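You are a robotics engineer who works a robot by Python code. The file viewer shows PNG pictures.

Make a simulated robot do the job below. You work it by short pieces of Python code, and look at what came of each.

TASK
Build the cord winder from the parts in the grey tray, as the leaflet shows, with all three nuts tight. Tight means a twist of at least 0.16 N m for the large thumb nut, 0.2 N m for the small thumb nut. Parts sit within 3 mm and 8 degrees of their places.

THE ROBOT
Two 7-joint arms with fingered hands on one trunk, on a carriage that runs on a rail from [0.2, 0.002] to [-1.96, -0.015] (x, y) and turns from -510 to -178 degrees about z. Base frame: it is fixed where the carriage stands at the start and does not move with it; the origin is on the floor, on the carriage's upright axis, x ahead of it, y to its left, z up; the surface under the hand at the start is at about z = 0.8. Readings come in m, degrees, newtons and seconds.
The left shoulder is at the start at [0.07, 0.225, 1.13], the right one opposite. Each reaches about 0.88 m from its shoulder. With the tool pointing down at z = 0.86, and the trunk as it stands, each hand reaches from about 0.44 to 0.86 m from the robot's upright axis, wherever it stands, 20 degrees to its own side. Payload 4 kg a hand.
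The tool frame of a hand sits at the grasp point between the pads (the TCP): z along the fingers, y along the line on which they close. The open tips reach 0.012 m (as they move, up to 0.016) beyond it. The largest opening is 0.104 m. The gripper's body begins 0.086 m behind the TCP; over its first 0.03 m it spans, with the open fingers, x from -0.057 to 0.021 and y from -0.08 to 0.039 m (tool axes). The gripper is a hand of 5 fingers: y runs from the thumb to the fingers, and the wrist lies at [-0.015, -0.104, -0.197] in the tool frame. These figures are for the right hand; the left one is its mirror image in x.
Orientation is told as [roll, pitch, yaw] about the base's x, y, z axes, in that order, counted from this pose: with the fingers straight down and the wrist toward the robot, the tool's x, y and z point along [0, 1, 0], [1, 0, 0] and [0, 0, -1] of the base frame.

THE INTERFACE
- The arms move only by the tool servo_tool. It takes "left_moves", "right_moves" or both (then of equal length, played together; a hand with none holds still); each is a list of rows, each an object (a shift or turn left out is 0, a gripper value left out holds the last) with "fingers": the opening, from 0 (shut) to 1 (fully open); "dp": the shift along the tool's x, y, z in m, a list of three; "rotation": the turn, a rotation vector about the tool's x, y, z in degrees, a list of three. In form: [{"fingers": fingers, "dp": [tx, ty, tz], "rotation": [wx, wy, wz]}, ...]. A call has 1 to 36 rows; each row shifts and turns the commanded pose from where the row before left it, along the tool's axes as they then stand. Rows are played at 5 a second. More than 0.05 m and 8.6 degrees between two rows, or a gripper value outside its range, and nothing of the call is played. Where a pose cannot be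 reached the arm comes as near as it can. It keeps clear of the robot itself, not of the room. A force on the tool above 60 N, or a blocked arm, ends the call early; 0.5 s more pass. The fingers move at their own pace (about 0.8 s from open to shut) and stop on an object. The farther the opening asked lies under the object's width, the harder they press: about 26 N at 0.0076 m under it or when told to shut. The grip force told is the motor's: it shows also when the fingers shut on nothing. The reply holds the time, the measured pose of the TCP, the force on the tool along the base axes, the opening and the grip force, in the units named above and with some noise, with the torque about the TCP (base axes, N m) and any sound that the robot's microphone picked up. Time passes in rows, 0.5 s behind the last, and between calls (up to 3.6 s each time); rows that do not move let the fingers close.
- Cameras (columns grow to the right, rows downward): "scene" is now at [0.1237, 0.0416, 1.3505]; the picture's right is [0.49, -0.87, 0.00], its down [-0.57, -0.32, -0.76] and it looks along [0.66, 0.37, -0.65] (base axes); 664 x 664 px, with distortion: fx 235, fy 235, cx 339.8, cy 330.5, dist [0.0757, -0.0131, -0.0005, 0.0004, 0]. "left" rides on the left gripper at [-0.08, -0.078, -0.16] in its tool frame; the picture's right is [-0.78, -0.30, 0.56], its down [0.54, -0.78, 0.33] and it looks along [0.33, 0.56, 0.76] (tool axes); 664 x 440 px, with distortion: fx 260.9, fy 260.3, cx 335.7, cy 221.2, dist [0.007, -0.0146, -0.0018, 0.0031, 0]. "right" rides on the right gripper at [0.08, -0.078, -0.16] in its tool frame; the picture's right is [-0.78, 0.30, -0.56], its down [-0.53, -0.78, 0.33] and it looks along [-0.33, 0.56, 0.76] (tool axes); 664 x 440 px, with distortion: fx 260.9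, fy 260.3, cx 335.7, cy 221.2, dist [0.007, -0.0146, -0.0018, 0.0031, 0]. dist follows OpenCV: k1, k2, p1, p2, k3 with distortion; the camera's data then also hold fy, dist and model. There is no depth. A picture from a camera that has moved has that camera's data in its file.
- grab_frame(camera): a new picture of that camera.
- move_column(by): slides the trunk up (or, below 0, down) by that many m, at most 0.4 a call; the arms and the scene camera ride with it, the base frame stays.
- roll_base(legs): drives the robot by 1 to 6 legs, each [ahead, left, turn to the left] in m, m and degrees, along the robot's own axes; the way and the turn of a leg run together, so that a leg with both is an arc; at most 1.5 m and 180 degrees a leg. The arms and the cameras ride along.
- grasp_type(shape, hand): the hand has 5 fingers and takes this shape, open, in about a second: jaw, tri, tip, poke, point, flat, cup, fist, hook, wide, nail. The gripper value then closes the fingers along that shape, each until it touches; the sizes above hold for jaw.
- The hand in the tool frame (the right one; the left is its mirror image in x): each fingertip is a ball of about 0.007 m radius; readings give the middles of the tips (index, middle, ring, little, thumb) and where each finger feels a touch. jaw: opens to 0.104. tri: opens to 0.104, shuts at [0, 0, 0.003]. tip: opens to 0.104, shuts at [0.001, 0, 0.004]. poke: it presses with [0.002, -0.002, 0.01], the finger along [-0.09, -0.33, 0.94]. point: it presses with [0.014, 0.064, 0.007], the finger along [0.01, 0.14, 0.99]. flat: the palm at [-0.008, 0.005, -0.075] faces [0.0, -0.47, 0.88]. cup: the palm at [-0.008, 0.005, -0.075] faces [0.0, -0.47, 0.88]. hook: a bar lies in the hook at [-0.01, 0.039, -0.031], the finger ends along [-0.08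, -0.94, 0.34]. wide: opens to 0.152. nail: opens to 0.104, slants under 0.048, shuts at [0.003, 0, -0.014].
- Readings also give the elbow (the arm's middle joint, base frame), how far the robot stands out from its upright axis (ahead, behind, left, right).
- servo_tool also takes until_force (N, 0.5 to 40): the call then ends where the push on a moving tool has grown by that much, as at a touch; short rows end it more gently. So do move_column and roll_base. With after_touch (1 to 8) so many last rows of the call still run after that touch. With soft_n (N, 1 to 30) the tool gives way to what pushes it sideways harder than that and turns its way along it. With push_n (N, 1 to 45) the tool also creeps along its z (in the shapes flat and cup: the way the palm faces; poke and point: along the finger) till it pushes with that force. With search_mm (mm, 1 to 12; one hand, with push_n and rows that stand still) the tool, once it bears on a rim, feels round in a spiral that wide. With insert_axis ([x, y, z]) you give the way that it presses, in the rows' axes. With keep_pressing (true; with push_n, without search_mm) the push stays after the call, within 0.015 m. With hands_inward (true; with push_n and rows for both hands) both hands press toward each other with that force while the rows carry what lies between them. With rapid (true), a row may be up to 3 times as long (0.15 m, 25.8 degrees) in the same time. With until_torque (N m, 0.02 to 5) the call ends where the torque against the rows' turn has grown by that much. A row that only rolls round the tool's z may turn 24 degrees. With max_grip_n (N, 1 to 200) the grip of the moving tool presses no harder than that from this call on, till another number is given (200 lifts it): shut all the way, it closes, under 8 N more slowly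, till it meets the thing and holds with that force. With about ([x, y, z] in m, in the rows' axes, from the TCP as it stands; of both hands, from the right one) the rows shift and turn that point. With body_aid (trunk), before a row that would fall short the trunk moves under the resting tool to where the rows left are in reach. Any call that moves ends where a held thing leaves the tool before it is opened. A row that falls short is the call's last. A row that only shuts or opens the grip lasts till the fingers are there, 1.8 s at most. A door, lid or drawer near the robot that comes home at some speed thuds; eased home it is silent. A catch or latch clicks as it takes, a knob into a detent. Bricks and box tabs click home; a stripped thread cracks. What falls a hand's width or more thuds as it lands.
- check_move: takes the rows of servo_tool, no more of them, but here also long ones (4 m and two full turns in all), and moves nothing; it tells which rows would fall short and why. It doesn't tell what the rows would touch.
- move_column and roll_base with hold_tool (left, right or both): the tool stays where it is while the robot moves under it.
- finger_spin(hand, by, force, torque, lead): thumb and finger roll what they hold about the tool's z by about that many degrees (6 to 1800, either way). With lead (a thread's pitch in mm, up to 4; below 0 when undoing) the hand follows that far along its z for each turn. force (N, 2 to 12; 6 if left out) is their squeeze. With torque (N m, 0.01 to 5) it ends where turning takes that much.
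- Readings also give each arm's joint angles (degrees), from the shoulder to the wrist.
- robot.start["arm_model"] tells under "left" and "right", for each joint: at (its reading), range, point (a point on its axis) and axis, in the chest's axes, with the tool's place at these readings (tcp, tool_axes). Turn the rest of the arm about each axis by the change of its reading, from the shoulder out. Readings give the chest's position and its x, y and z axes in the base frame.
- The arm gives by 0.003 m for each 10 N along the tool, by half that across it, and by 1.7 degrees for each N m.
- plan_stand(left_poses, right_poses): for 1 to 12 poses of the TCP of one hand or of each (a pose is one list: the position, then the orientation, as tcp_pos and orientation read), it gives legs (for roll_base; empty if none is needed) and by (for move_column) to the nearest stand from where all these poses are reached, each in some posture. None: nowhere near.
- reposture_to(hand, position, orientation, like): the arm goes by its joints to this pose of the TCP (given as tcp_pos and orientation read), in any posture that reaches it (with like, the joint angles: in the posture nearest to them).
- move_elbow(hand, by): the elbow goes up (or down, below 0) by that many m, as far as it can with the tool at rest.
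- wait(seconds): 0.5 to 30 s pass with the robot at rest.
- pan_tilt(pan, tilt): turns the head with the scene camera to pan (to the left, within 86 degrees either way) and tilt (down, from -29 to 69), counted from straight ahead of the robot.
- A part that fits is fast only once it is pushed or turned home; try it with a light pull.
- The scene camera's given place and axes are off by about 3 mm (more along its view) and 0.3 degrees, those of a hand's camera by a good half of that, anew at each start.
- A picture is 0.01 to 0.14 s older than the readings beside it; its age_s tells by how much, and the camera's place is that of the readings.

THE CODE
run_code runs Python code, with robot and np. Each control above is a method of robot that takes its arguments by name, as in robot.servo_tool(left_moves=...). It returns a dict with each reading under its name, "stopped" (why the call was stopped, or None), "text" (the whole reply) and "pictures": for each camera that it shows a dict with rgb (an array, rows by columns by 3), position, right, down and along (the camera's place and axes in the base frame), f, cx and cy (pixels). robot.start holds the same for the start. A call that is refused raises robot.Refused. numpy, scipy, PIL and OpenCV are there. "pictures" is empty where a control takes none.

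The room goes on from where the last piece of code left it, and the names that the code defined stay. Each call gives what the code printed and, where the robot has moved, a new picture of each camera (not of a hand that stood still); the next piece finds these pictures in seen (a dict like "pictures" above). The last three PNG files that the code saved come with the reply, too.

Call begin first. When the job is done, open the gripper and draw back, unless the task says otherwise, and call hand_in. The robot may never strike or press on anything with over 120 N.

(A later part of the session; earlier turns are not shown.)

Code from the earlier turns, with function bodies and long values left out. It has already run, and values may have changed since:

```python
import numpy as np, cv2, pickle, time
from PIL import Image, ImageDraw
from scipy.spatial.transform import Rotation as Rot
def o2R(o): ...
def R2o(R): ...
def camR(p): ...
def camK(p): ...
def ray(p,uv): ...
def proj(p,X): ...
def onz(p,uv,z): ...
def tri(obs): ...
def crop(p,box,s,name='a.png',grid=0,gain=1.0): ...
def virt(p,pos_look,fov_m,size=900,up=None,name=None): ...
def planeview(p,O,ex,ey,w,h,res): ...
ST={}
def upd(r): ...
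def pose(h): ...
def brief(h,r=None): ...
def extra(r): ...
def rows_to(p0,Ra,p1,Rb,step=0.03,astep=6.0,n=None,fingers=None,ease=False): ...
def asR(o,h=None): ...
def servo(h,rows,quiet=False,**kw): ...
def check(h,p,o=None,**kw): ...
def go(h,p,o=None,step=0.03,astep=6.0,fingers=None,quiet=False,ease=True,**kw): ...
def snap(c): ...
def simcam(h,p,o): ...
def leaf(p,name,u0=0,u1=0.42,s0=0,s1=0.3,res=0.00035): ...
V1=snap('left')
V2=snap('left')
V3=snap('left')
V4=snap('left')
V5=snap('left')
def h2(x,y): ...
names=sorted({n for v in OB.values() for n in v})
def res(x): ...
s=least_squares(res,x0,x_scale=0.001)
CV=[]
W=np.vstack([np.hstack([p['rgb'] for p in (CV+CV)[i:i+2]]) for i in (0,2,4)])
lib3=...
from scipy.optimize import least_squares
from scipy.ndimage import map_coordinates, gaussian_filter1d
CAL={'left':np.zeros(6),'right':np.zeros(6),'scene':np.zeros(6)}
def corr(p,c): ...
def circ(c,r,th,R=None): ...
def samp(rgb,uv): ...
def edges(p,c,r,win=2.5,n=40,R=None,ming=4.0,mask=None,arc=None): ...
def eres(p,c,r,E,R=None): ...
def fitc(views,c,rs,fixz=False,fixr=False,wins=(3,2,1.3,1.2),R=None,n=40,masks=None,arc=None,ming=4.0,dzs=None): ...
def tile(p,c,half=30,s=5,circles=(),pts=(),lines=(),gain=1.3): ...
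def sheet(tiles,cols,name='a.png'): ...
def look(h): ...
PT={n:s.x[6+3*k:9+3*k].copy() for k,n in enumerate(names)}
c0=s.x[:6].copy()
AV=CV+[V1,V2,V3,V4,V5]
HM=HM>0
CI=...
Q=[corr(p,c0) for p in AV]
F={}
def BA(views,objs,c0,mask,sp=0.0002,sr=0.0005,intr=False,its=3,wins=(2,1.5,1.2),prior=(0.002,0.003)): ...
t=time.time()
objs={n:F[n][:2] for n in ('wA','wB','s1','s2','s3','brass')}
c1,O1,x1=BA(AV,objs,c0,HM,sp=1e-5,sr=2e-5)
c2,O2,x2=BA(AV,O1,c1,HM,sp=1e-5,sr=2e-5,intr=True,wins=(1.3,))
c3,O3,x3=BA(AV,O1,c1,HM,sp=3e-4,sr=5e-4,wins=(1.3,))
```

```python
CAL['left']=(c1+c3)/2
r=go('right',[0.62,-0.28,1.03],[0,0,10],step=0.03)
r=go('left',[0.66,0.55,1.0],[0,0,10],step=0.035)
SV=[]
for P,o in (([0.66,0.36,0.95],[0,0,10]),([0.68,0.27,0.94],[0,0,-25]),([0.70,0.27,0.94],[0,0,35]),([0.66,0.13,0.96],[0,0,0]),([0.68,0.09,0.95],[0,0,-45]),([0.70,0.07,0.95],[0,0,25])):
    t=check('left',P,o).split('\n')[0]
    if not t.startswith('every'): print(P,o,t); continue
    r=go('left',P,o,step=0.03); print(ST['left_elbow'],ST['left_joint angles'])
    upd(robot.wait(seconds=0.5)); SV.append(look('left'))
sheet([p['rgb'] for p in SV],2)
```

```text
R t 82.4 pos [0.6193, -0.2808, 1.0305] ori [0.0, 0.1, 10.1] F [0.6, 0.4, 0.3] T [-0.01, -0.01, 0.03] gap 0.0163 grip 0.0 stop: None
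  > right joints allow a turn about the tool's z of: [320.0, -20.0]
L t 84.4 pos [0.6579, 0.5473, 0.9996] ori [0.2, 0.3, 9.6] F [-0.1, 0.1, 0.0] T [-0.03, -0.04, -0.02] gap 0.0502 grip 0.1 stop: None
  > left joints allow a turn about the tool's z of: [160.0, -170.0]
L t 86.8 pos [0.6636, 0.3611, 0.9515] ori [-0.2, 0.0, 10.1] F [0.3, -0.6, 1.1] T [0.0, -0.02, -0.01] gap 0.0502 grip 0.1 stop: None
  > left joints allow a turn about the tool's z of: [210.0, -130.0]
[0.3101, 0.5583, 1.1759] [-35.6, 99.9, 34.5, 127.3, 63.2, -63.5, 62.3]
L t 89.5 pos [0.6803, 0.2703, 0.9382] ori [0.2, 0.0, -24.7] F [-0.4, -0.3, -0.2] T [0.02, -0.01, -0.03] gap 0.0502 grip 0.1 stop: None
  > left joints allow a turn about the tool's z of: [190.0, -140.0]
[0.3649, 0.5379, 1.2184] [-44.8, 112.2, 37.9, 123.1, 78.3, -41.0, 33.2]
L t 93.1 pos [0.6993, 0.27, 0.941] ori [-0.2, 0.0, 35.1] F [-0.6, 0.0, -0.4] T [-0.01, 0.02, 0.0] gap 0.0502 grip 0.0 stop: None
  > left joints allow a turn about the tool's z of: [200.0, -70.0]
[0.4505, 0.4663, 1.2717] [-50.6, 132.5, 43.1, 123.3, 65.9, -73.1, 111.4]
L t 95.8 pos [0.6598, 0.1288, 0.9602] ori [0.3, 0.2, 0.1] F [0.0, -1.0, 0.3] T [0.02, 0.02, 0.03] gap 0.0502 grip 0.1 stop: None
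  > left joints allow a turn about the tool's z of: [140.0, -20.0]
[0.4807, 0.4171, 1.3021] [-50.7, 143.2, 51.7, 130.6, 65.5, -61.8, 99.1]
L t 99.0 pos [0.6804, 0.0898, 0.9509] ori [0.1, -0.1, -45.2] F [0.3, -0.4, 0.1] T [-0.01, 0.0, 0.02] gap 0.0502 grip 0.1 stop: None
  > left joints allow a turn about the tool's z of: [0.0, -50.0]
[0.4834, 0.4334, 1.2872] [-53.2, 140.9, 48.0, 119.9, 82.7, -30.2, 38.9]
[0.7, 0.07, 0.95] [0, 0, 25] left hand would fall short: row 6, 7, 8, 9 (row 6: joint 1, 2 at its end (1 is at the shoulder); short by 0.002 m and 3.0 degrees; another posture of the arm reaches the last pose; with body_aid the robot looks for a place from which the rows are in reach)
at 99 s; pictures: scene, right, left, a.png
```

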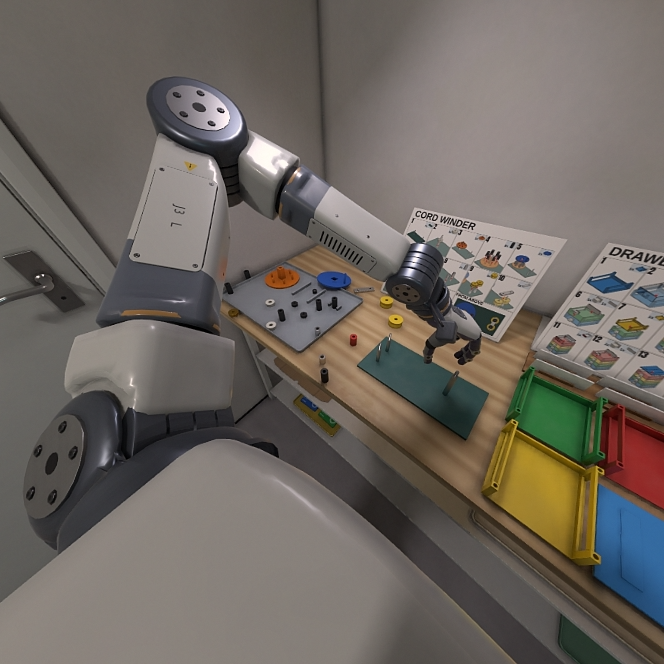

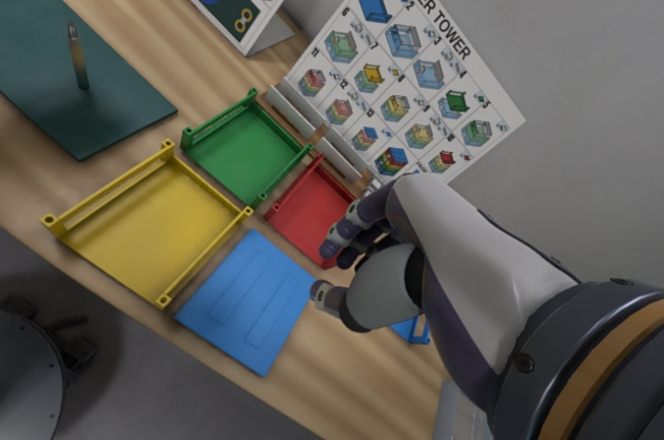

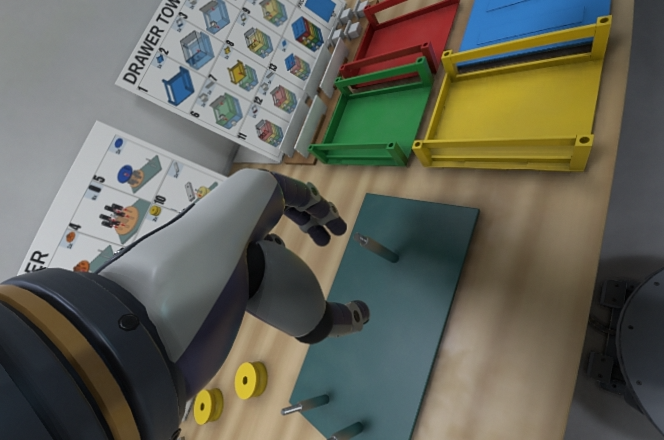

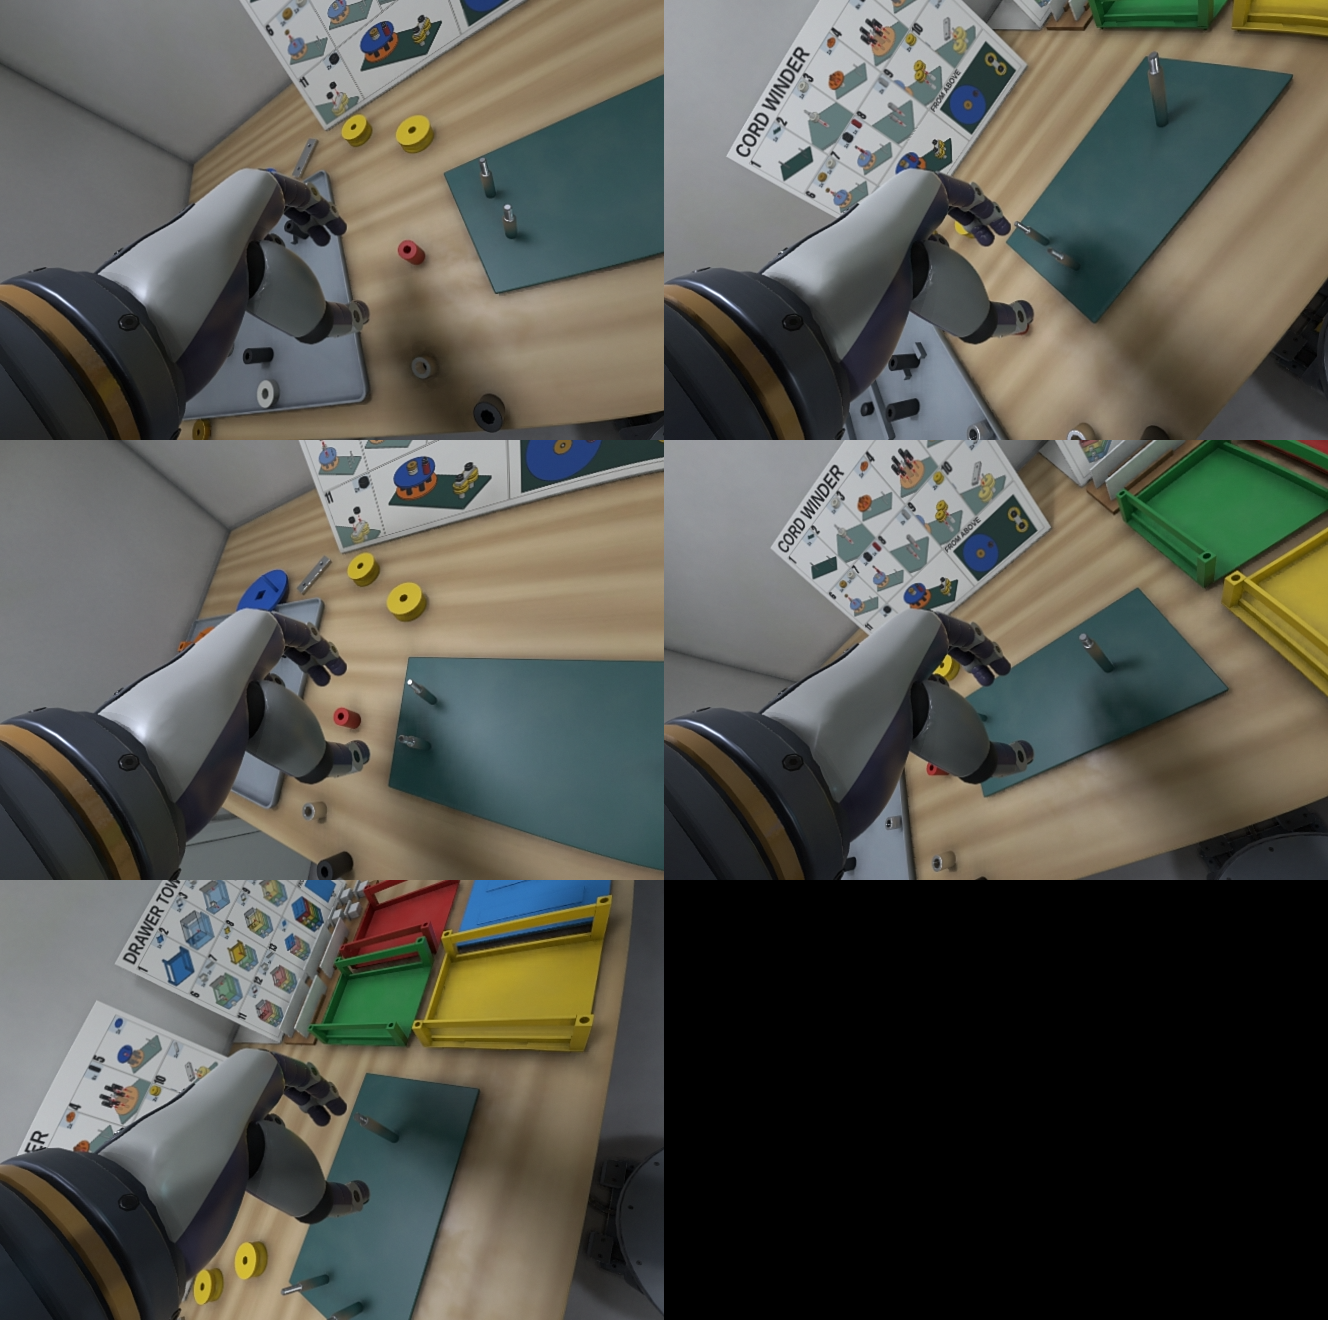

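```python
lib4 = r'''
def sil(p,c,r,zs,ax=None):
    ax=np.array([0,0,1.]) if ax is None else ax/np.linalg.norm(ax)
    c=np.array(c,float); v=np.array(p['position'])-c; v-=ax*np.dot(v,ax); D=np.linalg.norm(v); v/=D; w=np.cross(ax,v)
    ca=r/D; sa=np.sqrt(max(1-ca*ca,0)); zs=np.array(zs)
    return np.vstack([c+r*(ca*v+sg*sa*w)+zs[:,None]*ax for sg in(1,-1)])
def ledges(p,a,t,win,ming=4.0,mask=None):
    n=len(a); nr=np.c_[t[:,1],-t[:,0]]; s=np.arange(-win-1,win+1.001,0.2)
    uv=a[:,None]+s[None,:,None]*nr[:,None]; H,W=p['rgb'].shape[:2]
    ok=(uv[...,0].min(1)>1)&(uv[...,0].max(1)<W-2)&(uv[...,1].min(1)>1)&(uv[...,1].max(1)<H-2)
    if not ok.any(): return ok,a,nr,np.zeros(n)
    x0,y0=np.maximum(np.floor(uv[ok].reshape(-1,2).min(0))-6,0).astype(int); x1,y1=(np.ceil(uv[ok].reshape(-1,2).max(0))+7).astype(int)
    sub=p['rgb'][y0:y1,x0:x1]
    I=sum(samp(sub,uv+k*t[:,None]-[x0,y0]) for k in(-0.8,0,0.8))/3
    G=np.linalg.norm(gaussian_filter1d(I,2.0,axis=1,order=1),axis=2)/0.2/np.sqrt(3)
    Wt=G*np.exp(-0.5*(s/win)**2)
    pk=(G[:,1:-1]>=G[:,:-2])&(G[:,1:-1]>=G[:,2:])&(np.abs(s[1:-1])<=win)
    sc=np.where(pk,Wt[:,1:-1],0); k=sc.argmax(1)+1; i=np.arange(n)
    g=G[i,k]; ok&=(sc.max(1)>0)&(g>ming)
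    den=G[i,k-1]-2*g+G[i,k+1]; d=np.where(np.abs(den)>1e-9,0.5*(G[i,k-1]-G[i,k+1])/np.where(den==0,1,den),0)
    if mask is not None:
        ii=np.clip(a.round().astype(int),0,[W-1,H-1]); ok&=~mask[ii[:,1],ii[:,0]]
    return ok,a+(s[k]+0.2*d)[:,None]*nr,nr,g
def fitcyl(views,xy,segs,wins=(3,2,1.3,1.2),mask=None,fixr=False,ming=4.0):
    """segs: list of (r,z0,z1)"""
    x=np.r_[xy[:2],[s[0] for s in segs]]; r0=x[2:].copy(); xy0=x[:2].copy()
    ZS=[np.linspace(s[1],s[2],10) for s in segs]
    for w in wins:
        E=[]
        for p in views:
            for j,zs in enumerate(ZS):
                a=proj(p,sil(p,[x[0],x[1],0],x[2+j],zs)); t=proj(p,sil(p,[x[0],x[1],0],x[2+j],zs+1e-4))-a; t/=np.linalg.norm(t,axis=1)[:,None]
                E.append((p,j,ledges(p,a,t,w,ming,mask)))
        def f(x):
            o=[(np.sum((proj(p,sil(p,[x[0],x[1],0],x[2+j],ZS[j]))-e)*nr,1)*np.sqrt(np.minimum(g,20)/20))[ok] for p,j,(ok,e,nr,g) in E]
            return np.concatenate(o+[(x[2:]-r0)*(3e5 if fixr else 30),(x[:2]-xy0)*30])
        s=least_squares(f,x,loss='soft_l1',f_scale=0.25,x_scale=0.001); x=s.x
    return x[:2],x[2:],float(np.median(np.abs(s.fun)).round(2)),len(s.fun)
def cyllines(p,xy,segs):
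    out=[]
    for r,z0,z1 in segs:
        a=sil(p,[xy[0],xy[1],0],r,[z0,z1]); out+=[a[:2],a[2:]]
    return out
'''
open('lib4.py','w').write(lib4); exec(lib4)
big=tri([(SV[1],(1153-664,57)),(SV[3],(1083-664,637-440)),(SV[4],(361,1118-880))]); print('big top',big)
print('big base',onz(SV[1],(1162-664,123),0.806),onz(SV[3],(1108-664,668-440),0.806),onz(SV[4],(395,1138-880),0.806))
fa=tri([(SV[0],(483,160)),(SV[2],(409,682-440)),(SV[4],(284,1292-880))]); print('far top',fa)
ne=tri([(SV[0],(508,207)),(SV[2],(401,739-440)),(SV[1],(1037-664,246))]); print('near top',ne)
T=[]
for c,idx in ((big[0],(1,3,4)),(fa[0],(0,1,2)),(ne[0],(0,1,2))):
    T+=[tile(SV[i],c-[0,0,0.03],44,4.5,pts=[c]) for i in idx]
sheet(T,3)
```

```text
big top (array([0.7056, 0.0572, 0.9016]), [1.35, 1.95, 3.0])
big base [0.7093 0.0542 0.806 ] [0.7088 0.0577 0.806 ] [0.708  0.0557 0.806 ]
far top (array([0.7364, 0.2411, 0.881 ]), [1.46, 2.28, 1.27])
near top (array([0.6879, 0.2418, 0.8929]), [6.32, 3.85, 6.59])
at 99 s; pictures: a.png
```

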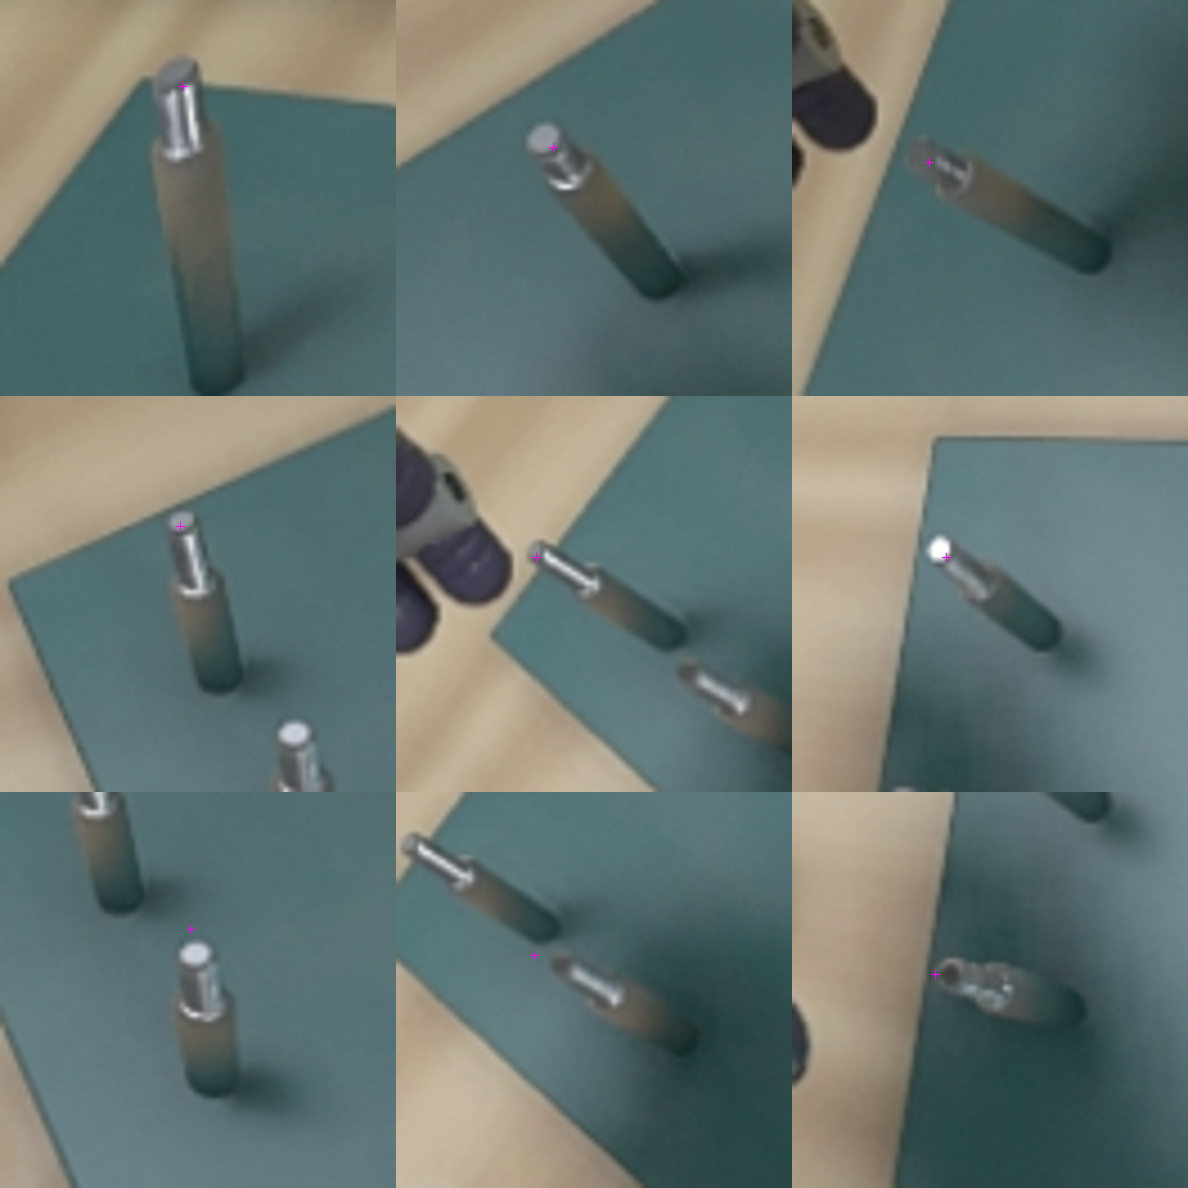

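```python
def untile(p,c,half,s,X,Y):
    u=proj(p,c); W=int(2*half*s); return np.array([int(round(u[0]))-half+(X%W+0.5)/s-0.5,int(round(u[1]))-half+(Y%W+0.5)/s-0.5])
def U(i,c,X,Y): return (SV[i],untile(SV[i],c-[0,0,0.03],44,4.5,X,Y))
b,f_,n_=big[0],fa[0],ne[0]
BT=tri([U(1,b,177,73),U(3,b,545,138),U(4,b,921,157)]);print(BT)
print('shoulder',tri([U(1,b,185,140),U(3,b,570,170),U(4,b,954,173)]))
FT=tri([U(0,f_,182,521),U(1,f_,537,551),U(2,f_,939,548)]);print(FT)
print('shoulder',tri([U(0,f_,197,584),U(1,f_,589,579),U(2,f_,983,582)]))
NT=tri([U(0,n_,196,955),U(1,n_,561,968),U(2,n_,951,974)]);print(NT)
B=fitcyl([SV[i] for i in(1,3,4)],BT[0],[(0.006,0.825,0.878)]);print(B)
Fa=fitcyl([SV[i] for i in(0,1,2,4)],FT[0],[(0.005,0.82,0.85)]);print(Fa)
Ne=fitcyl([SV[i] for i in(0,1,2)],NT[0],[(0.005,0.82,0.85)]);print(Ne)
T=[]
for c,idx,ff,rt in ((BT[0],(1,3,4),B,0.004),(FT[0],(0,1,2),Fa,0.003),(NT[0],(0,1,2),Ne,0.003)):
    cc=np.r_[ff[0],c[2]]
    T+=[tile(SV[i],cc-[0,0,0.04],44,4.5,circles=[(cc,rt),(np.r_[ff[0],0.806],ff[1][0])],lines=cyllines(SV[i],ff[0],[(ff[1][0],0.806,c[2]-0.02)])) for i in idx]
sheet(T,3)
```

```text
(array([0.7063, 0.0573, 0.9046]), [0.03, 0.39, 0.38])
shoulder (array([0.7067, 0.057 , 0.8883]), [0.36, 0.69, 0.88])
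(array([0.7367, 0.2407, 0.8828]), [0.5, 1.15, 1.8])
shoulder (array([0.7367, 0.2402, 0.8578]), [1.06, 1.28, 1.26])
(array([0.688 , 0.242 , 0.8818]), [0.68, 0.91, 1.65])
(array([0.7067, 0.0574]), array([0.0058]), 0.18, 63)
(array([0.7363, 0.2404]), array([0.0048]), 0.17, 83)
(array([0.6888, 0.2413]), array([0.005]), 0.1, 50)
at 99 s; pictures: a.png
```

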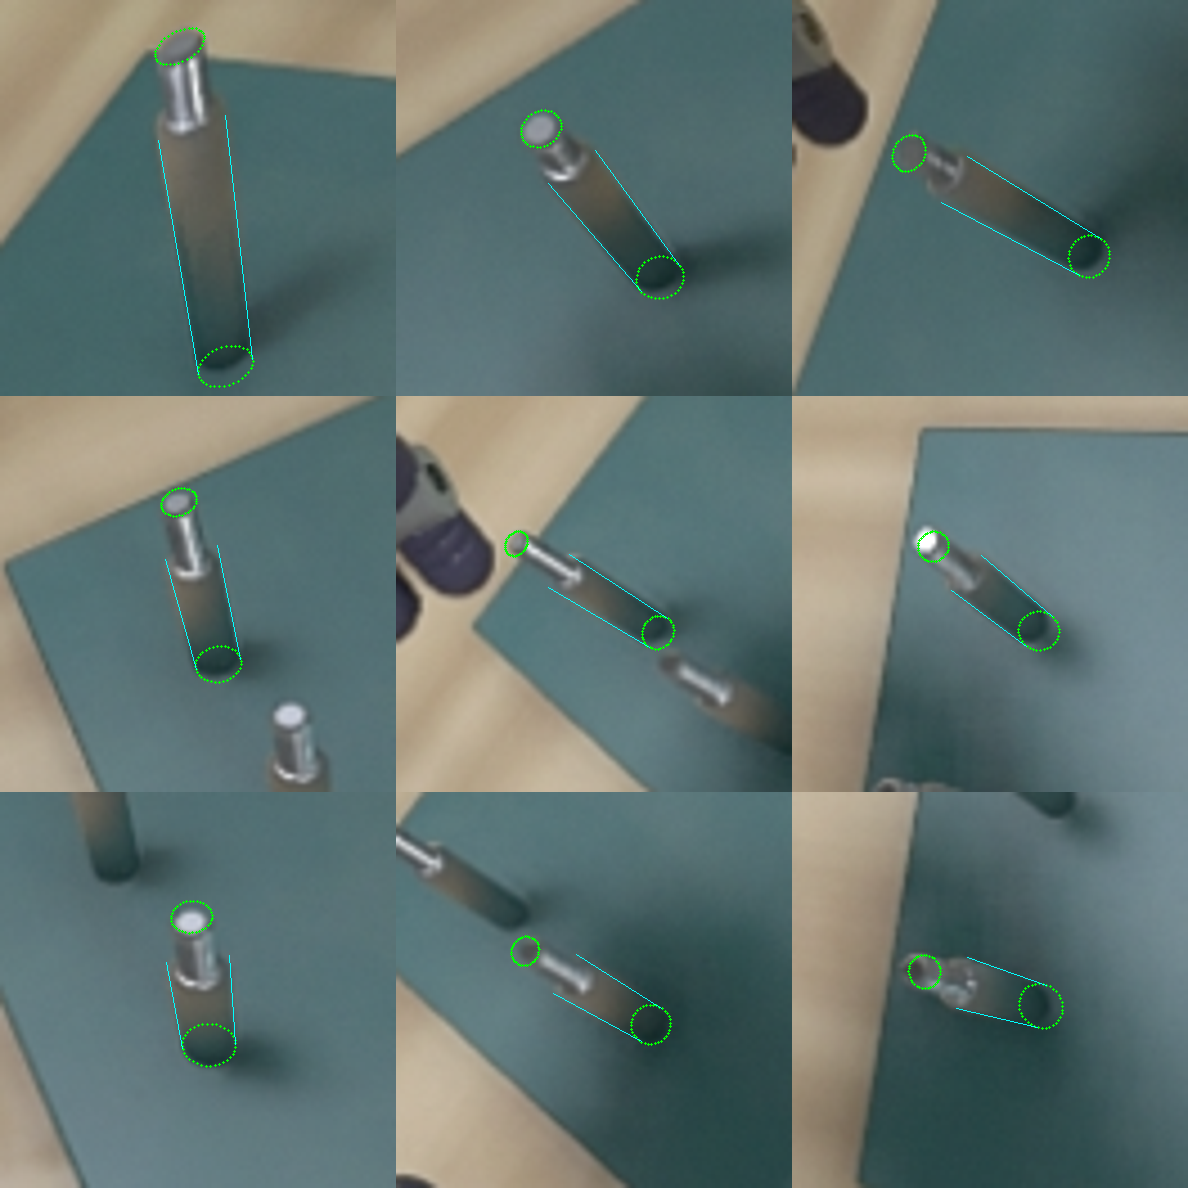

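```python
lib5 = r'''
AM=robot.start['arm_model']
def fk(h,q,chest=None):
    m=AM[h]; R=np.eye(3); t=np.zeros(3); pts=[]
    for i in range(7):
        a=np.array(m['axis'][i]); a=a/np.linalg.norm(a); p=np.array(m['point'][i])
        pts.append(R@p+t)
        Ri=Rot.from_rotvec(a*np.radians(q[i]-m['at'][i])).as_matrix()
        t=R@(p-Ri@p)+t; R=R@Ri
    cp,cR=chest or (np.array(ST['chest position']),np.array(ST['chest axes']).T)
    return cp+cR@(R@np.array(m['tcp'])+t), cR@R@np.array(m['tool_axes']).T, cp+np.array(pts)@cR.T
def ik(h,p,o,q0,chest=None,w=0.002):
    Rt=asR(o); rg=np.array(AM[h]['range']); mid=rg.mean(1); hw=(rg[:,1]-rg[:,0])/2
    def f(q):
        P,R,_=fk(h,q,chest); return np.r_[(P-p)*10,Rot.from_matrix(Rt.T@R).as_rotvec()*2,w*((q-mid)/hw)**2*3]
    s=least_squares(f,np.clip(q0,rg[:,0]+1,rg[:,1]-1),bounds=(rg[:,0],rg[:,1]),x_scale=30,max_nfev=60)
    return s.x,np.linalg.norm(s.fun[:6]),np.min(np.minimum(s.x-rg[:,0],rg[:,1]-s.x))
def chestat(x,z,hd): return (np.array([x,0.003,z]),Rot.from_euler('z',hd,degrees=True).as_matrix())
'''
open('lib5.py','w').write(lib5); exec(lib5)
print(fk('left',ST['left_joint angles'])[0],ST['left_tcp_pos'])
rng=np.random.default_rng(0); rg=np.array(AM['left']['range'])
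for P,o in (([0.707,0.057,0.9],[0,0,-20]),([0.66,0.69,0.83],[0,0,25])):
    sols=[]
    for k in range(25):
        q,e,m=ik('left',np.array(P),o,rng.uniform(rg[:,0],rg[:,1]))
        if e<0.005 and not any(np.abs(q-s).max()<15 for s in sols): sols.append(q); print(P,q.round(),round(m),fk('left',q)[2][3].round(2))
```

```text
[0.6822 0.0906 0.95  ] [0.6803, 0.0898, 0.9508]
[0.707, 0.057, 0.9] [ 118.   26. -130.  117.   57.  -45.   88.] 17 [0.54 0.37 1.27]
[0.707, 0.057, 0.9] [  92.   37.  -99.  117. -127.   67. -110.] 27 [0.54 0.42 1.14]
[0.707, 0.057, 0.9] [ 120.   25. -132.  117. -123.   43.  -90.] 15 [0.54 0.36 1.28]
[0.707, 0.057, 0.9] [ 64.  34. -67. 117.  44. -84.  54.] 27 [0.52 0.4  1.01]
[0.707, 0.057, 0.9] [  43.   20.  -41.  117.   29. -100.   33.] 15 [0.49 0.33 0.9 ]
[0.707, 0.057, 0.9] [ 101.   35. -110.  117.   55.  -60.   75.] 27 [0.54 0.41 1.18]
[0.707, 0.057, 0.9] [  78.   37.  -83.  117. -131.   75. -118.] 27 [0.53 0.42 1.08]
[0.66, 0.69, 0.83] [114.  31. 132.  78. 102.  40.  80.] 15 [0.52 0.42 1.23]
[0.66, 0.69, 0.83] [-41. 124. -25.  78.  36.   9. 108.] 23 [0.39 0.51 1.26]
[0.66, 0.69, 0.83] [  17.   92.  -38.   78.  -96.   34. -161.] 11 [0.27 0.57 1.14]
[0.66, 0.69, 0.83] [-22.  82.  13.  78.  75. -44.  16.] 44 [0.26 0.56 1.09]
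[0.66, 0.69, 0.83] [-37. 119. -22.  78. -11.   8. 148.] 24 [0.37 0.53 1.25]
[0.66, 0.69, 0.83] [ 93.  20. 112.  78. -58. -61. -89.] 35 [0.57 0.36 1.14]
[0.66, 0.69, 0.83] [ -6.  67.  18.  78.  60. -59.   8.] 56 [0.26 0.54 1.  ]
[0.66, 0.69, 0.83] [ 23.  92. -44.  78.  84. -34.  19.] 55 [0.27 0.57 1.14]
[0.66, 0.69, 0.83] [ -44.  127.  -28.   78. -124.  -12.  -88.] 20 [0.41 0.5  1.26]
[0.66, 0.69, 0.83] [ 84.  17. 103.  78. 131.  69.  97.] 33 [0.57 0.35 1.1 ]
[0.66, 0.69, 0.83] [ -0.  93. -23.  78.  86. -32.  19.] 54 [0.28 0.57 1.14]
[0.66, 0.69, 0.83] [ 61.  16.  81.  78. -26. -83. -64.] 32 [0.54 0.34 0.98]
at 99 s; pictures: none, as the robot has not moved
```

```python
qa=np.array([-20,90,30,110,70,-60,30.])
for x,z,hd in ((0.187,1.13,0),(0.187,1.13,-20),(0.187,1.13,-35),(0.187,1.22,-20),(0.187,1.22,-35),(0.1,1.15,-20)):
    print('stand',x,z,hd)
    for P,o in (([0.707,0.057,0.88],[0,0,-20]),([0.707,0.057,0.88],[0,0,-50]),([0.71,0.24,0.88],[0,0,0]),([0.66,0.69,0.815],[0,0,35]),([0.8,0.786,0.84],[0,0,40])):
        q,e,m=ik('left',np.array(P),o,qa,chestat(x,z,hd)); print('  ',P,o,q.round(),round(e,3),round(m),fk('left',q,chestat(x,z,hd))[2][3].round(2))
```

```text
stand 0.187 1.13 0
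   [0.707, 0.057, 0.88] [0, 0, -20] [-66. 147.  53. 119.  53. -44.  85.] 0.192 0 [0.53 0.4  1.24]
   [0.707, 0.057, 0.88] [0, 0, -50] [-66. 147.  50. 112.  75. -26.  39.] 0.025 0 [0.53 0.4  1.24]
   [0.71, 0.24, 0.88] [0, 0, 0] [-54. 132.  34. 122.  51. -46.  91.] 0.0 12 [0.46 0.48 1.26]
   [0.66, 0.69, 0.815] [0, 0, 35] [ -8.  69.  14.  80.  53. -58.  25.] 0.0 57 [0.26 0.55 1.01]
   [0.8, 0.786, 0.84] [0, 0, 40] [ 74.  49. -37.   7.  53. -44.  -7.] 0.161 5 [0.48 0.48 1.08]
stand 0.187 1.13 -20
   [0.707, 0.057, 0.88] [0, 0, -20] [-51. 128.  33. 133.  45. -52.  97.] 0.0 11 [0.59 0.37 1.25]
   [0.707, 0.057, 0.88] [0, 0, -50] [-46. 123.  25. 127.  59. -27.  53.] 0.0 17 [0.57 0.4  1.25]
   [0.71, 0.24, 0.88] [0, 0, 0] [-22.  67.  22. 135.  44. -81.  53.] 0.0 9 [0.41 0.5  1.01]
   [0.66, 0.69, 0.815] [0, 0, 35] [-15.  41.  73.  82.  33. -79.  -8.] 0.0 36 [0.36 0.43 0.89]
   [0.8, 0.786, 0.84] [0, 0, 40] [ 50.  73.  -4.   7.  52. -48. -16.] 0.042 5 [0.52 0.47 1.08]
stand 0.187 1.13 -35
   [0.707, 0.057, 0.88] [0, 0, -20] [-19.  77.  11. 143.  43. -78.  66.] 0.0 1 [0.56 0.42 1.06]
   [0.707, 0.057, 0.88] [0, 0, -50] [-23.  62.  25. 136.  61. -73.  17.] 0.0 8 [0.51 0.42 0.98]
   [0.71, 0.24, 0.88] [0, 0, 0] [-34.  36.  55. 141.  42. -93.  30.] 0.0 3 [0.38 0.4  0.9 ]
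   [0.66, 0.69, 0.815] [0, 0, 35] [-25.  36. 101.  76.  33. -80. -19.] 0.0 35 [0.4  0.39 0.9 ]
   [0.8, 0.786, 0.84] [0, 0, 40] [-29.  77.  94.   7.  38. -48. -24.] 0.136 5 [0.54 0.44 1.08]
stand 0.187 1.22 -20
   [0.707, 0.057, 0.88] [0, 0, -20] [-66. 134.  29. 127.  26. -50. 113.] 0.0 0 [0.63 0.33 1.3 ]
   [0.707, 0.057, 0.88] [0, 0, -50] [-55. 147.   7. 122. 163.  22. -42.] 0.0 0 [0.62 0.28 1.37]
   [0.71, 0.24, 0.88] [0, 0, 0] [-25.  63.   9. 130.  30. -70.  55.] 0.0 14 [0.39 0.49 1.07]
   [0.66, 0.69, 0.815] [0, 0, 35] [-23.  39.  64.  74.  40. -61.  -4.] 0.0 43 [0.32 0.43 0.98]
   [0.8, 0.786, 0.84] [0, 0, 40] [ 33.  68.  -2.   7.  65. -37. -17.] 0.186 5 [0.52 0.46 1.13]
stand 0.187 1.22 -35
   [0.707, 0.057, 0.88] [0, 0, -20] [ -4.  82. -26. 136.  25. -65.  79.] 0.0 8 [0.58 0.41 1.16]
   [0.707, 0.057, 0.88] [0, 0, -50] [-26.  56.  14. 131.  49. -62.  12.] 0.0 13 [0.48 0.42 1.04]
   [0.71, 0.24, 0.88] [0, 0, 0] [-33.  22.  45. 134.  29. -81.  20.] 0.0 10 [0.33 0.35 0.95]
   [0.66, 0.69, 0.815] [0, 0, 35] [-30.  32.  91.  68.  41. -63. -18.] 0.0 36 [0.37 0.39 0.98]
   [0.8, 0.786, 0.84] [0, 0, 40] [-24.  71.  47.   7.  81. -35. -24.] 0.282 5 [0.54 0.43 1.12]
stand 0.1 1.15 -20
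   [0.707, 0.057, 0.88] [0, 0, -20] [-57. 132.  33. 115.  51. -40.  88.] 0.0 9 [0.52 0.35 1.26]
   [0.707, 0.057, 0.88] [0, 0, -50] [-55. 129.  29. 109.  80. -19.  31.] 0.0 11 [0.51 0.37 1.26]
   [0.71, 0.24, 0.88] [0, 0, 0] [-32. 107.   9. 118.  50. -46.  79.] 0.0 26 [0.42 0.47 1.23]
   [0.66, 0.69, 0.815] [0, 0, 35] [-24.  57.  51.  67.  48. -60.  10.] 0.0 42 [0.29 0.49 0.99]
   [0.8, 0.786, 0.84] [0, 0, 40] [ 54.  67. -10.   7.  47. -37.  -8.] 0.471 5 [0.46 0.44 1.09]
at 99 s; pictures: none, as the robot has not moved
```

```python
lib6 = r'''
def basepose():
    cp=ST['chest position']; ca=np.array(ST['chest axes']); return cp[0],np.degrees(np.arctan2(ca[0][1],ca[0][0]))
def stand(x,hd,hold=None):
    x0,h0=basepose(); legs=[]; dx=x-x0; dh=hd-h0
    def tr(h): return [float(dx*np.cos(np.radians(h))),float(-dx*np.sin(np.radians(h))),0]
    if abs(dx)>0.01 and dx<0: legs.append(tr(h0))
    if abs(dh)>1: legs.append([0,0,float(dh)])
    if abs(dx)>0.01 and dx>0: legs.append(tr(hd))
    if not legs: return
    r=upd(robot.roll_base(legs=legs,**({'hold_tool':hold} if hold else {})))
    print('stand',np.round(basepose(),3),'chest z',ST['chest position'][2],r['stopped']); extra(r); return r
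def settle(h,p,o,tol=0.0003,atol=0.25,n=3,**kw):
    """small corrective moves till the measured pose is at the aim"""
    Rt=asR(o,h)
    for i in range(n):
        P,R=pose(h); e=np.linalg.norm(P-p); a=np.degrees(np.linalg.norm(Rot.from_matrix(R.T@Rt).as_rotvec()))
        if e<tol and a<atol: break
        servo(h,rows_to(P,R,p,Rt,0.004,2.0)+[{}],quiet=True,**kw)
    P,R=pose(h); return P-p
def goc(h,p,o=None,**kw):
    t=check(h,p,o).split('\n')[0]
    if not t.startswith('every'): raise RuntimeError(t)
    return go(h,p,o,**kw)
def joints(h): print('   j',ST[h+'_joint angles'],'elbow',ST[h+'_elbow'],'out',ST['stands out'])
'''
open('lib6.py','w').write(lib6); exec(lib6)
AX=np.array([0.7067,0.0574,0.9046])
go('left',[0.68,0.15,1.0],[0,0,-30]); go('left',[0.66,0.40,1.0],[0,0,0]); joints('left')
stand(0.08,-25,hold='left'); brief('left'); joints('left'); brief('right')
wA=O3['wA'][0]
goc('left',[wA[0],wA[1],0.93],[0,0,25]); joints('left')
goc('left',[wA[0],wA[1],0.86],[0,0,25],step=0.02); joints('left')
print(settle('left',np.array([wA[0],wA[1],0.86]),[0,0,25]))
q=look('left'); f=fitc([q],wA,[0.0159,0.0063],fixz=True); print(f)
sheet([tile(q,wA,70,6,[(f[0],r) for r in f[1]])],1)
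```

```text
L t 101.1 pos [0.6797, 0.1513, 0.9994] ori [-0.3, -0.2, -30.0] F [0.3, -0.5, 0.4] T [0.01, 0.02, -0.01] gap 0.0502 grip 0.0 stop: None
  > left joints allow a turn about the tool's z of: [110.0, -70.0]
L t 104.0 pos [0.6603, 0.3987, 0.9981] ori [-0.2, 0.2, 0.1] F [0.5, 0.6, 0.3] T [0.01, 0.0, 0.0] gap 0.0502 grip 0.2 stop: None
  > left joints allow a turn about the tool's z of: [190.0, -150.0]
   j [-21.1, 91.5, 31.7, 121.2, 76.5, -67.3, 35.1] elbow [0.2772, 0.5674, 1.1457] out [0.541, 2.368, 0.632, 0.626]
stand [  0.083 -24.615] chest z 1.1323 None
L t 110.3 pos [0.6577, 0.4034, 1.0006] ori [0.2, 0.0, 0.2] F [0.6, 0.2, 0.0] T [0.0, -0.02, 0.01] gap 0.0502 grip 0.1 stop: None
   j [-21.7, 59.4, 62.9, 112.5, 60.9, -97.3, 13.0] elbow [0.3205, 0.4728, 0.9837] out [0.489, 2.103, 0.671, 1.073]
R t 110.3 pos [0.3571, -0.437, 1.0313] ori [-0.1, 0.1, -14.7] F [-0.3, 0.2, 0.3] T [-0.04, 0.01, -0.02] gap 0.0163 grip 0.1 stop: None
L t 113.4 pos [0.6582, 0.6878, 0.9305] ori [0.2, 0.1, 24.9] F [-0.5, 0.3, -0.3] T [0.02, 0.0, -0.02] gap 0.0502 grip 0.1 stop: None
  > left joints allow a turn about the tool's z of: [50.0, -90.0]
   j [-22.6, 62.1, 74.1, 65.6, 47.5, -79.7, -9.4] elbow [0.324, 0.4785, 0.9994] out [0.489, 2.103, 0.926, 1.073]
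L t 115.4 pos [0.6592, 0.6888, 0.8575] ori [-0.4, -0.4, 25.3] F [0.7, 0.4, 0.9] T [0.03, -0.01, -0.03] gap 0.0502 grip 0.1 stop: None
  > left joints allow a turn about the tool's z of: [40.0, -110.0]
   j [-21.3, 56.9, 68.5, 63.5, 48.0, -71.0, -10.5] elbow [0.3118, 0.4682, 0.9738] out [0.489, 2.103, 0.928, 1.073]
[ 0.0004 -0.0008 -0.0002]
(array([0.6588, 0.6889, 0.8146]), array([0.0159, 0.0064]), 0.07, 83)
at 117 s; pictures: scene, right, left, a.png
```

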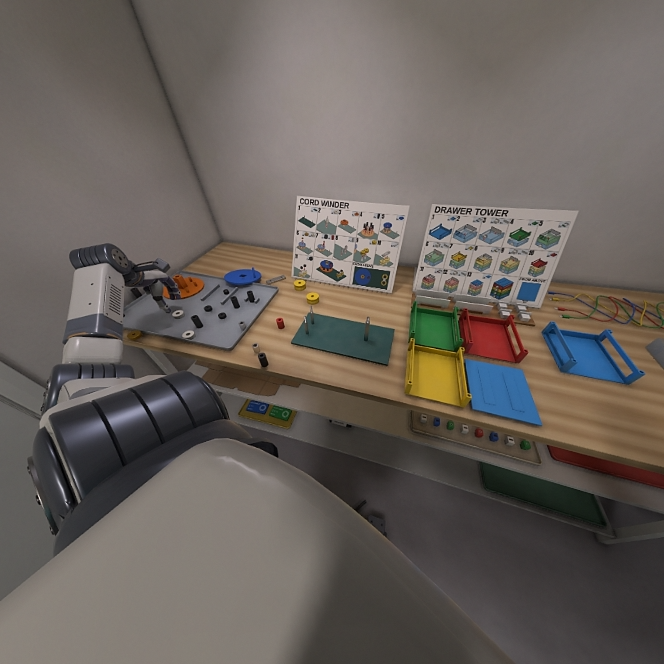

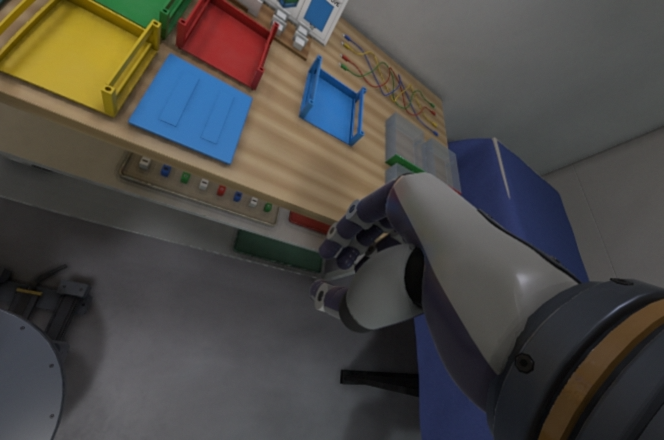

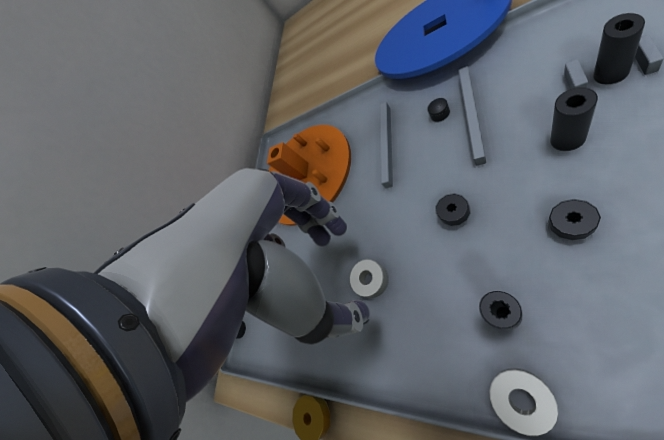

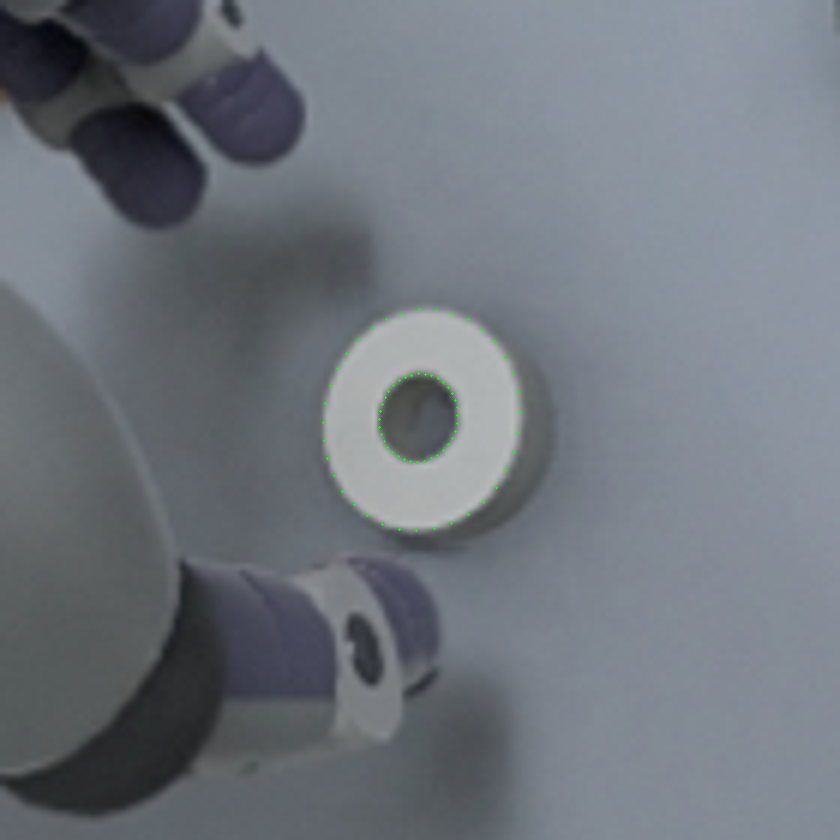

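```python
def st(h,d,n=1,z=0,**kw):
    P,R=pose(h); d=np.array(d,float)
    r=servo(h,[{'dp':[float(x) for x in R.T@d/n]}]*n+[{}]*z,quiet=True,**kw); P2,R2=pose(h)
    return (P2-P)*1000,np.degrees(Rot.from_matrix(R2@R.T).as_rotvec())
for d in ([0,0,0],[0,0,0],[.0005,0,0],[.0005,0,0],[.0005,0,0],[0,0,0],[-.0005,0,0],[-.0005,0,0],[-.0005,0,0],[0,.001,0],[0,.001,0],[0,-.001,0],[0,-.001,0],[0,0,.002],[0,0,.002],[0,0,-.002],[0,0,-.002],[0,0,0]):
    a,b=st('left',d); print(np.array(d)*1000,a.round(1),b.round(2),ST['time_s'],ST['chest position'])
```

```text
[0 0 0] [ 0.1 -0.2  0. ] [0. 0. 0.] 117.1 [0.083, 0.0012, 1.1328]
[0 0 0] [0. 0. 0.] [-0.04  0.09  0.1 ] 117.4 [0.083, 0.0012, 1.1328]
[0.5 0.  0. ] [0. 0. 0.] [0. 0. 0.] 117.7 [0.083, 0.0012, 1.1328]
[0.5 0.  0. ] [ 0.   0.  -0.1] [0. 0. 0.] 118.0 [0.083, 0.0012, 1.1328]
[0.5 0.  0. ] [ 1.9 -1.  -0.6] [0. 0. 0.] 118.5 [0.0831, 0.0012, 1.1328]
[0 0 0] [-0.1  0.   0. ] [0. 0. 0.] 118.7 [0.083, 0.0012, 1.1328]
[-0.5  0.   0. ] [0.1 0.  0.1] [0. 0. 0.] 119.0 [0.083, 0.0012, 1.1328]
[-0.5  0.   0. ] [-1.9 -0.7  0.5] [0. 0. 0.] 119.5 [0.083, 0.0012, 1.1328]
[-0.5  0.   0. ] [-0.1  0.   0. ] [0. 0. 0.] 119.7 [0.083, 0.0012, 1.1328]
[0. 1. 0.] [-0.2  1.9  0. ] [0. 0. 0.] 120.1 [0.083, 0.0012, 1.1328]
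[0. 1. 0.] [-0.6  1.6 -1.1] [-0.05 -0.13  0.  ] 120.6 [0.083, 0.0012, 1.1328]
[ 0. -1.  0.] [ 1.9 -1.   0. ] [ 0.09  0.04 -0.  ] 121.1 [0.083, 0.0012, 1.1328]
[ 0. -1.  0.] [-2.6 -2.2 -0.2] [0. 0. 0.] 121.5 [0.083, 0.0012, 1.1328]
[0. 0. 2.] [0.5 0.9 2.6] [0. 0. 0.] 122.1 [0.083, 0.0011, 1.1328]
[0. 0. 2.] [-0.3  1.1  3.1] [0. 0. 0.] 122.6 [0.083, 0.0011, 1.1328]
[ 0.  0. -2.] [ 0.8 -0.7 -2.8] [0. 0. 0.] 123.1 [0.083, 0.0012, 1.1328]
[ 0.  0. -2.] [ 2.2 -1.1 -1.6] [0. 0. 0.] 123.6 [0.083, 0.0012, 1.1328]
[0 0 0] [ 0.  -0.2  0. ] [0. 0. 0.] 123.9 [0.083, 0.0012, 1.1328]
at 124 s; pictures: scene
```

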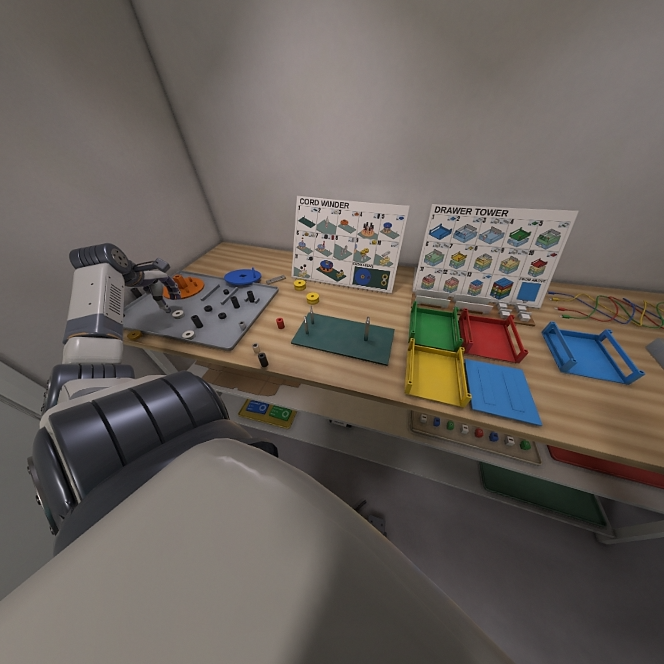

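```python
P00=pose('left')[0].copy(); cum=np.zeros(3)
def trial(d,n=1,z=0,**kw):
    global cum
    st('left',d,n,z,**kw); cum=cum+d
    q=look('left'); f=fitc([q],wA+[0.001,0.0005,0],[0.0159,0.0063],fixz=True,wins=(2.5,1.3),n=24)
    print(np.array(d)*1000,n,z,kw,'err',((pose('left')[0]-P00-cum)*1000).round(1),'washer',((f[0]-wA)*1000).round(2)[:2],ST['time_s'],ST['left_orientation'])
for i in range(3): trial([0,0,0.003],1)
for i in range(3): trial([0,0,-0.003],6)
for i in range(3): trial([0,0,0.003],1,5)
for i in range(3): trial([0,0,-0.003],3,0,until_force=5)
for i in range(3): trial([0,0,0],1,5)
for i in range(6): trial([0,0,0.0004],1,0)
for i in range(2): trial([0,0,-0.0012],12,0)
```

```text
[0. 0. 3.] 1 0 {} err [-2.5  1.3  0.4] washer [-0.78 -0.87] 124.6 [-0.3, 0.1, 24.8]
[0. 0. 3.] 1 0 {} err [-1.9  0.8  0.1] washer [-1.19  1.09] 125.1 [-0.3, 0.1, 24.8]
[0. 0. 3.] 1 0 {} err [-1.5  0.6  0.6] washer [-0.17  0.07] 125.5 [-0.3, 0.1, 24.8]
[ 0.  0. -3.] 6 0 {} err [-2.8  0.   1.4] washer [-0.47 -0.99] 126.8 [-0.3, 0.1, 24.8]
[ 0.  0. -3.] 6 0 {} err [-2.4  0.6 -0.4] washer [0.46 1.07] 128.1 [-0.3, 0.1, 24.8]
[ 0.  0. -3.] 6 0 {} err [-3.   0.6  1.3] washer [-0.94 -1.52] 129.4 [-0.3, 0.1, 24.8]
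[0. 0. 3.] 1 5 {} err [-2.9 -1.2 -0.3] washer [-1.22 -0.39] 130.7 [-0.3, 0.1, 24.8]
[0. 0. 3.] 1 5 {} err [-2.2 -0.5 -1.6] washer [ 0.15 -0.73] 132.0 [-0.3, 0.1, 24.8]
[0. 0. 3.] 1 5 {} err [-2.5  0.9 -0.9] washer [-0.32  0.19] 133.3 [-0.3, 0.1, 24.8]
[ 0.  0. -3.] 3 0 {'until_force': 5} err [-2.1  1.5 -0.7] washer [-0.75  1.42] 134.2 [-0.3, 0.2, 24.8]
[ 0.  0. -3.] 3 0 {'until_force': 5} err [-2.1  0.3 -0.8] washer [ 0.61 -0.29] 135.0 [-0.3, 0.1, 24.8]
[ 0.  0. -3.] 3 0 {'until_force': 5} err [-3.   0.   0.2] washer [0.44 1.89] 136.0 [-0.3, 0.1, 24.8]
[0 0 0] 1 5 {} err [-3.  -0.1  0.2] washer [0.44 1.91] 137.2 [-0.3, 0.1, 24.8]
[0 0 0] 1 5 {} err [-3.  -0.1  0.2] washer [0.47 1.97] 138.5 [-0.3, 0.1, 24.8]
[0 0 0] 1 5 {} err [-3.  -0.1  0.2] washer [0.47 1.97] 139.8 [-0.3, 0.1, 24.8]
[0.  0.  0.4] 1 0 {} err [-2.9  1.1  1. ] washer [0.91 0.5 ] 140.5 [-0.3, 0.1, 24.8]
[0.  0.  0.4] 1 0 {} err [-2.9  1.1  0.6] washer [0.91 0.51] 140.7 [-0.3, 0.1, 24.8]
[0.  0.  0.4] 1 0 {} err [-2.9  1.1  0.2] washer [0.91 0.51] 141.0 [-0.3, 0.1, 24.8]
[0.  0.  0.4] 1 0 {} err [-2.1  1.1 -0.2] washer [ 0.02 -0.81] 141.6 [-0.3, 0.1, 24.8]
[0.  0.  0.4] 1 0 {} err [-2.1  1.1 -0.5] washer [ 0.02 -0.75] 141.8 [-0.3, 0.1, 24.8]
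[0.  0.  0.4] 1 0 {} err [-2.4  0.   0.9] washer [-0.2  -0.26] 142.3 [-0.3, 0.1, 24.8]
[ 0.   0.  -1.2] 12 0 {} err [-2.5  0.   0.1] washer [-0.6   1.14] 144.7 [-0.3, 0.1, 24.8]
[ 0.   0.  -1.2] 12 0 {} err [-1.9  0.6 -0.8] washer [-0.74  0.59] 147.3 [-0.3, 0.1, 24.8]
at 147 s; pictures: scene
```

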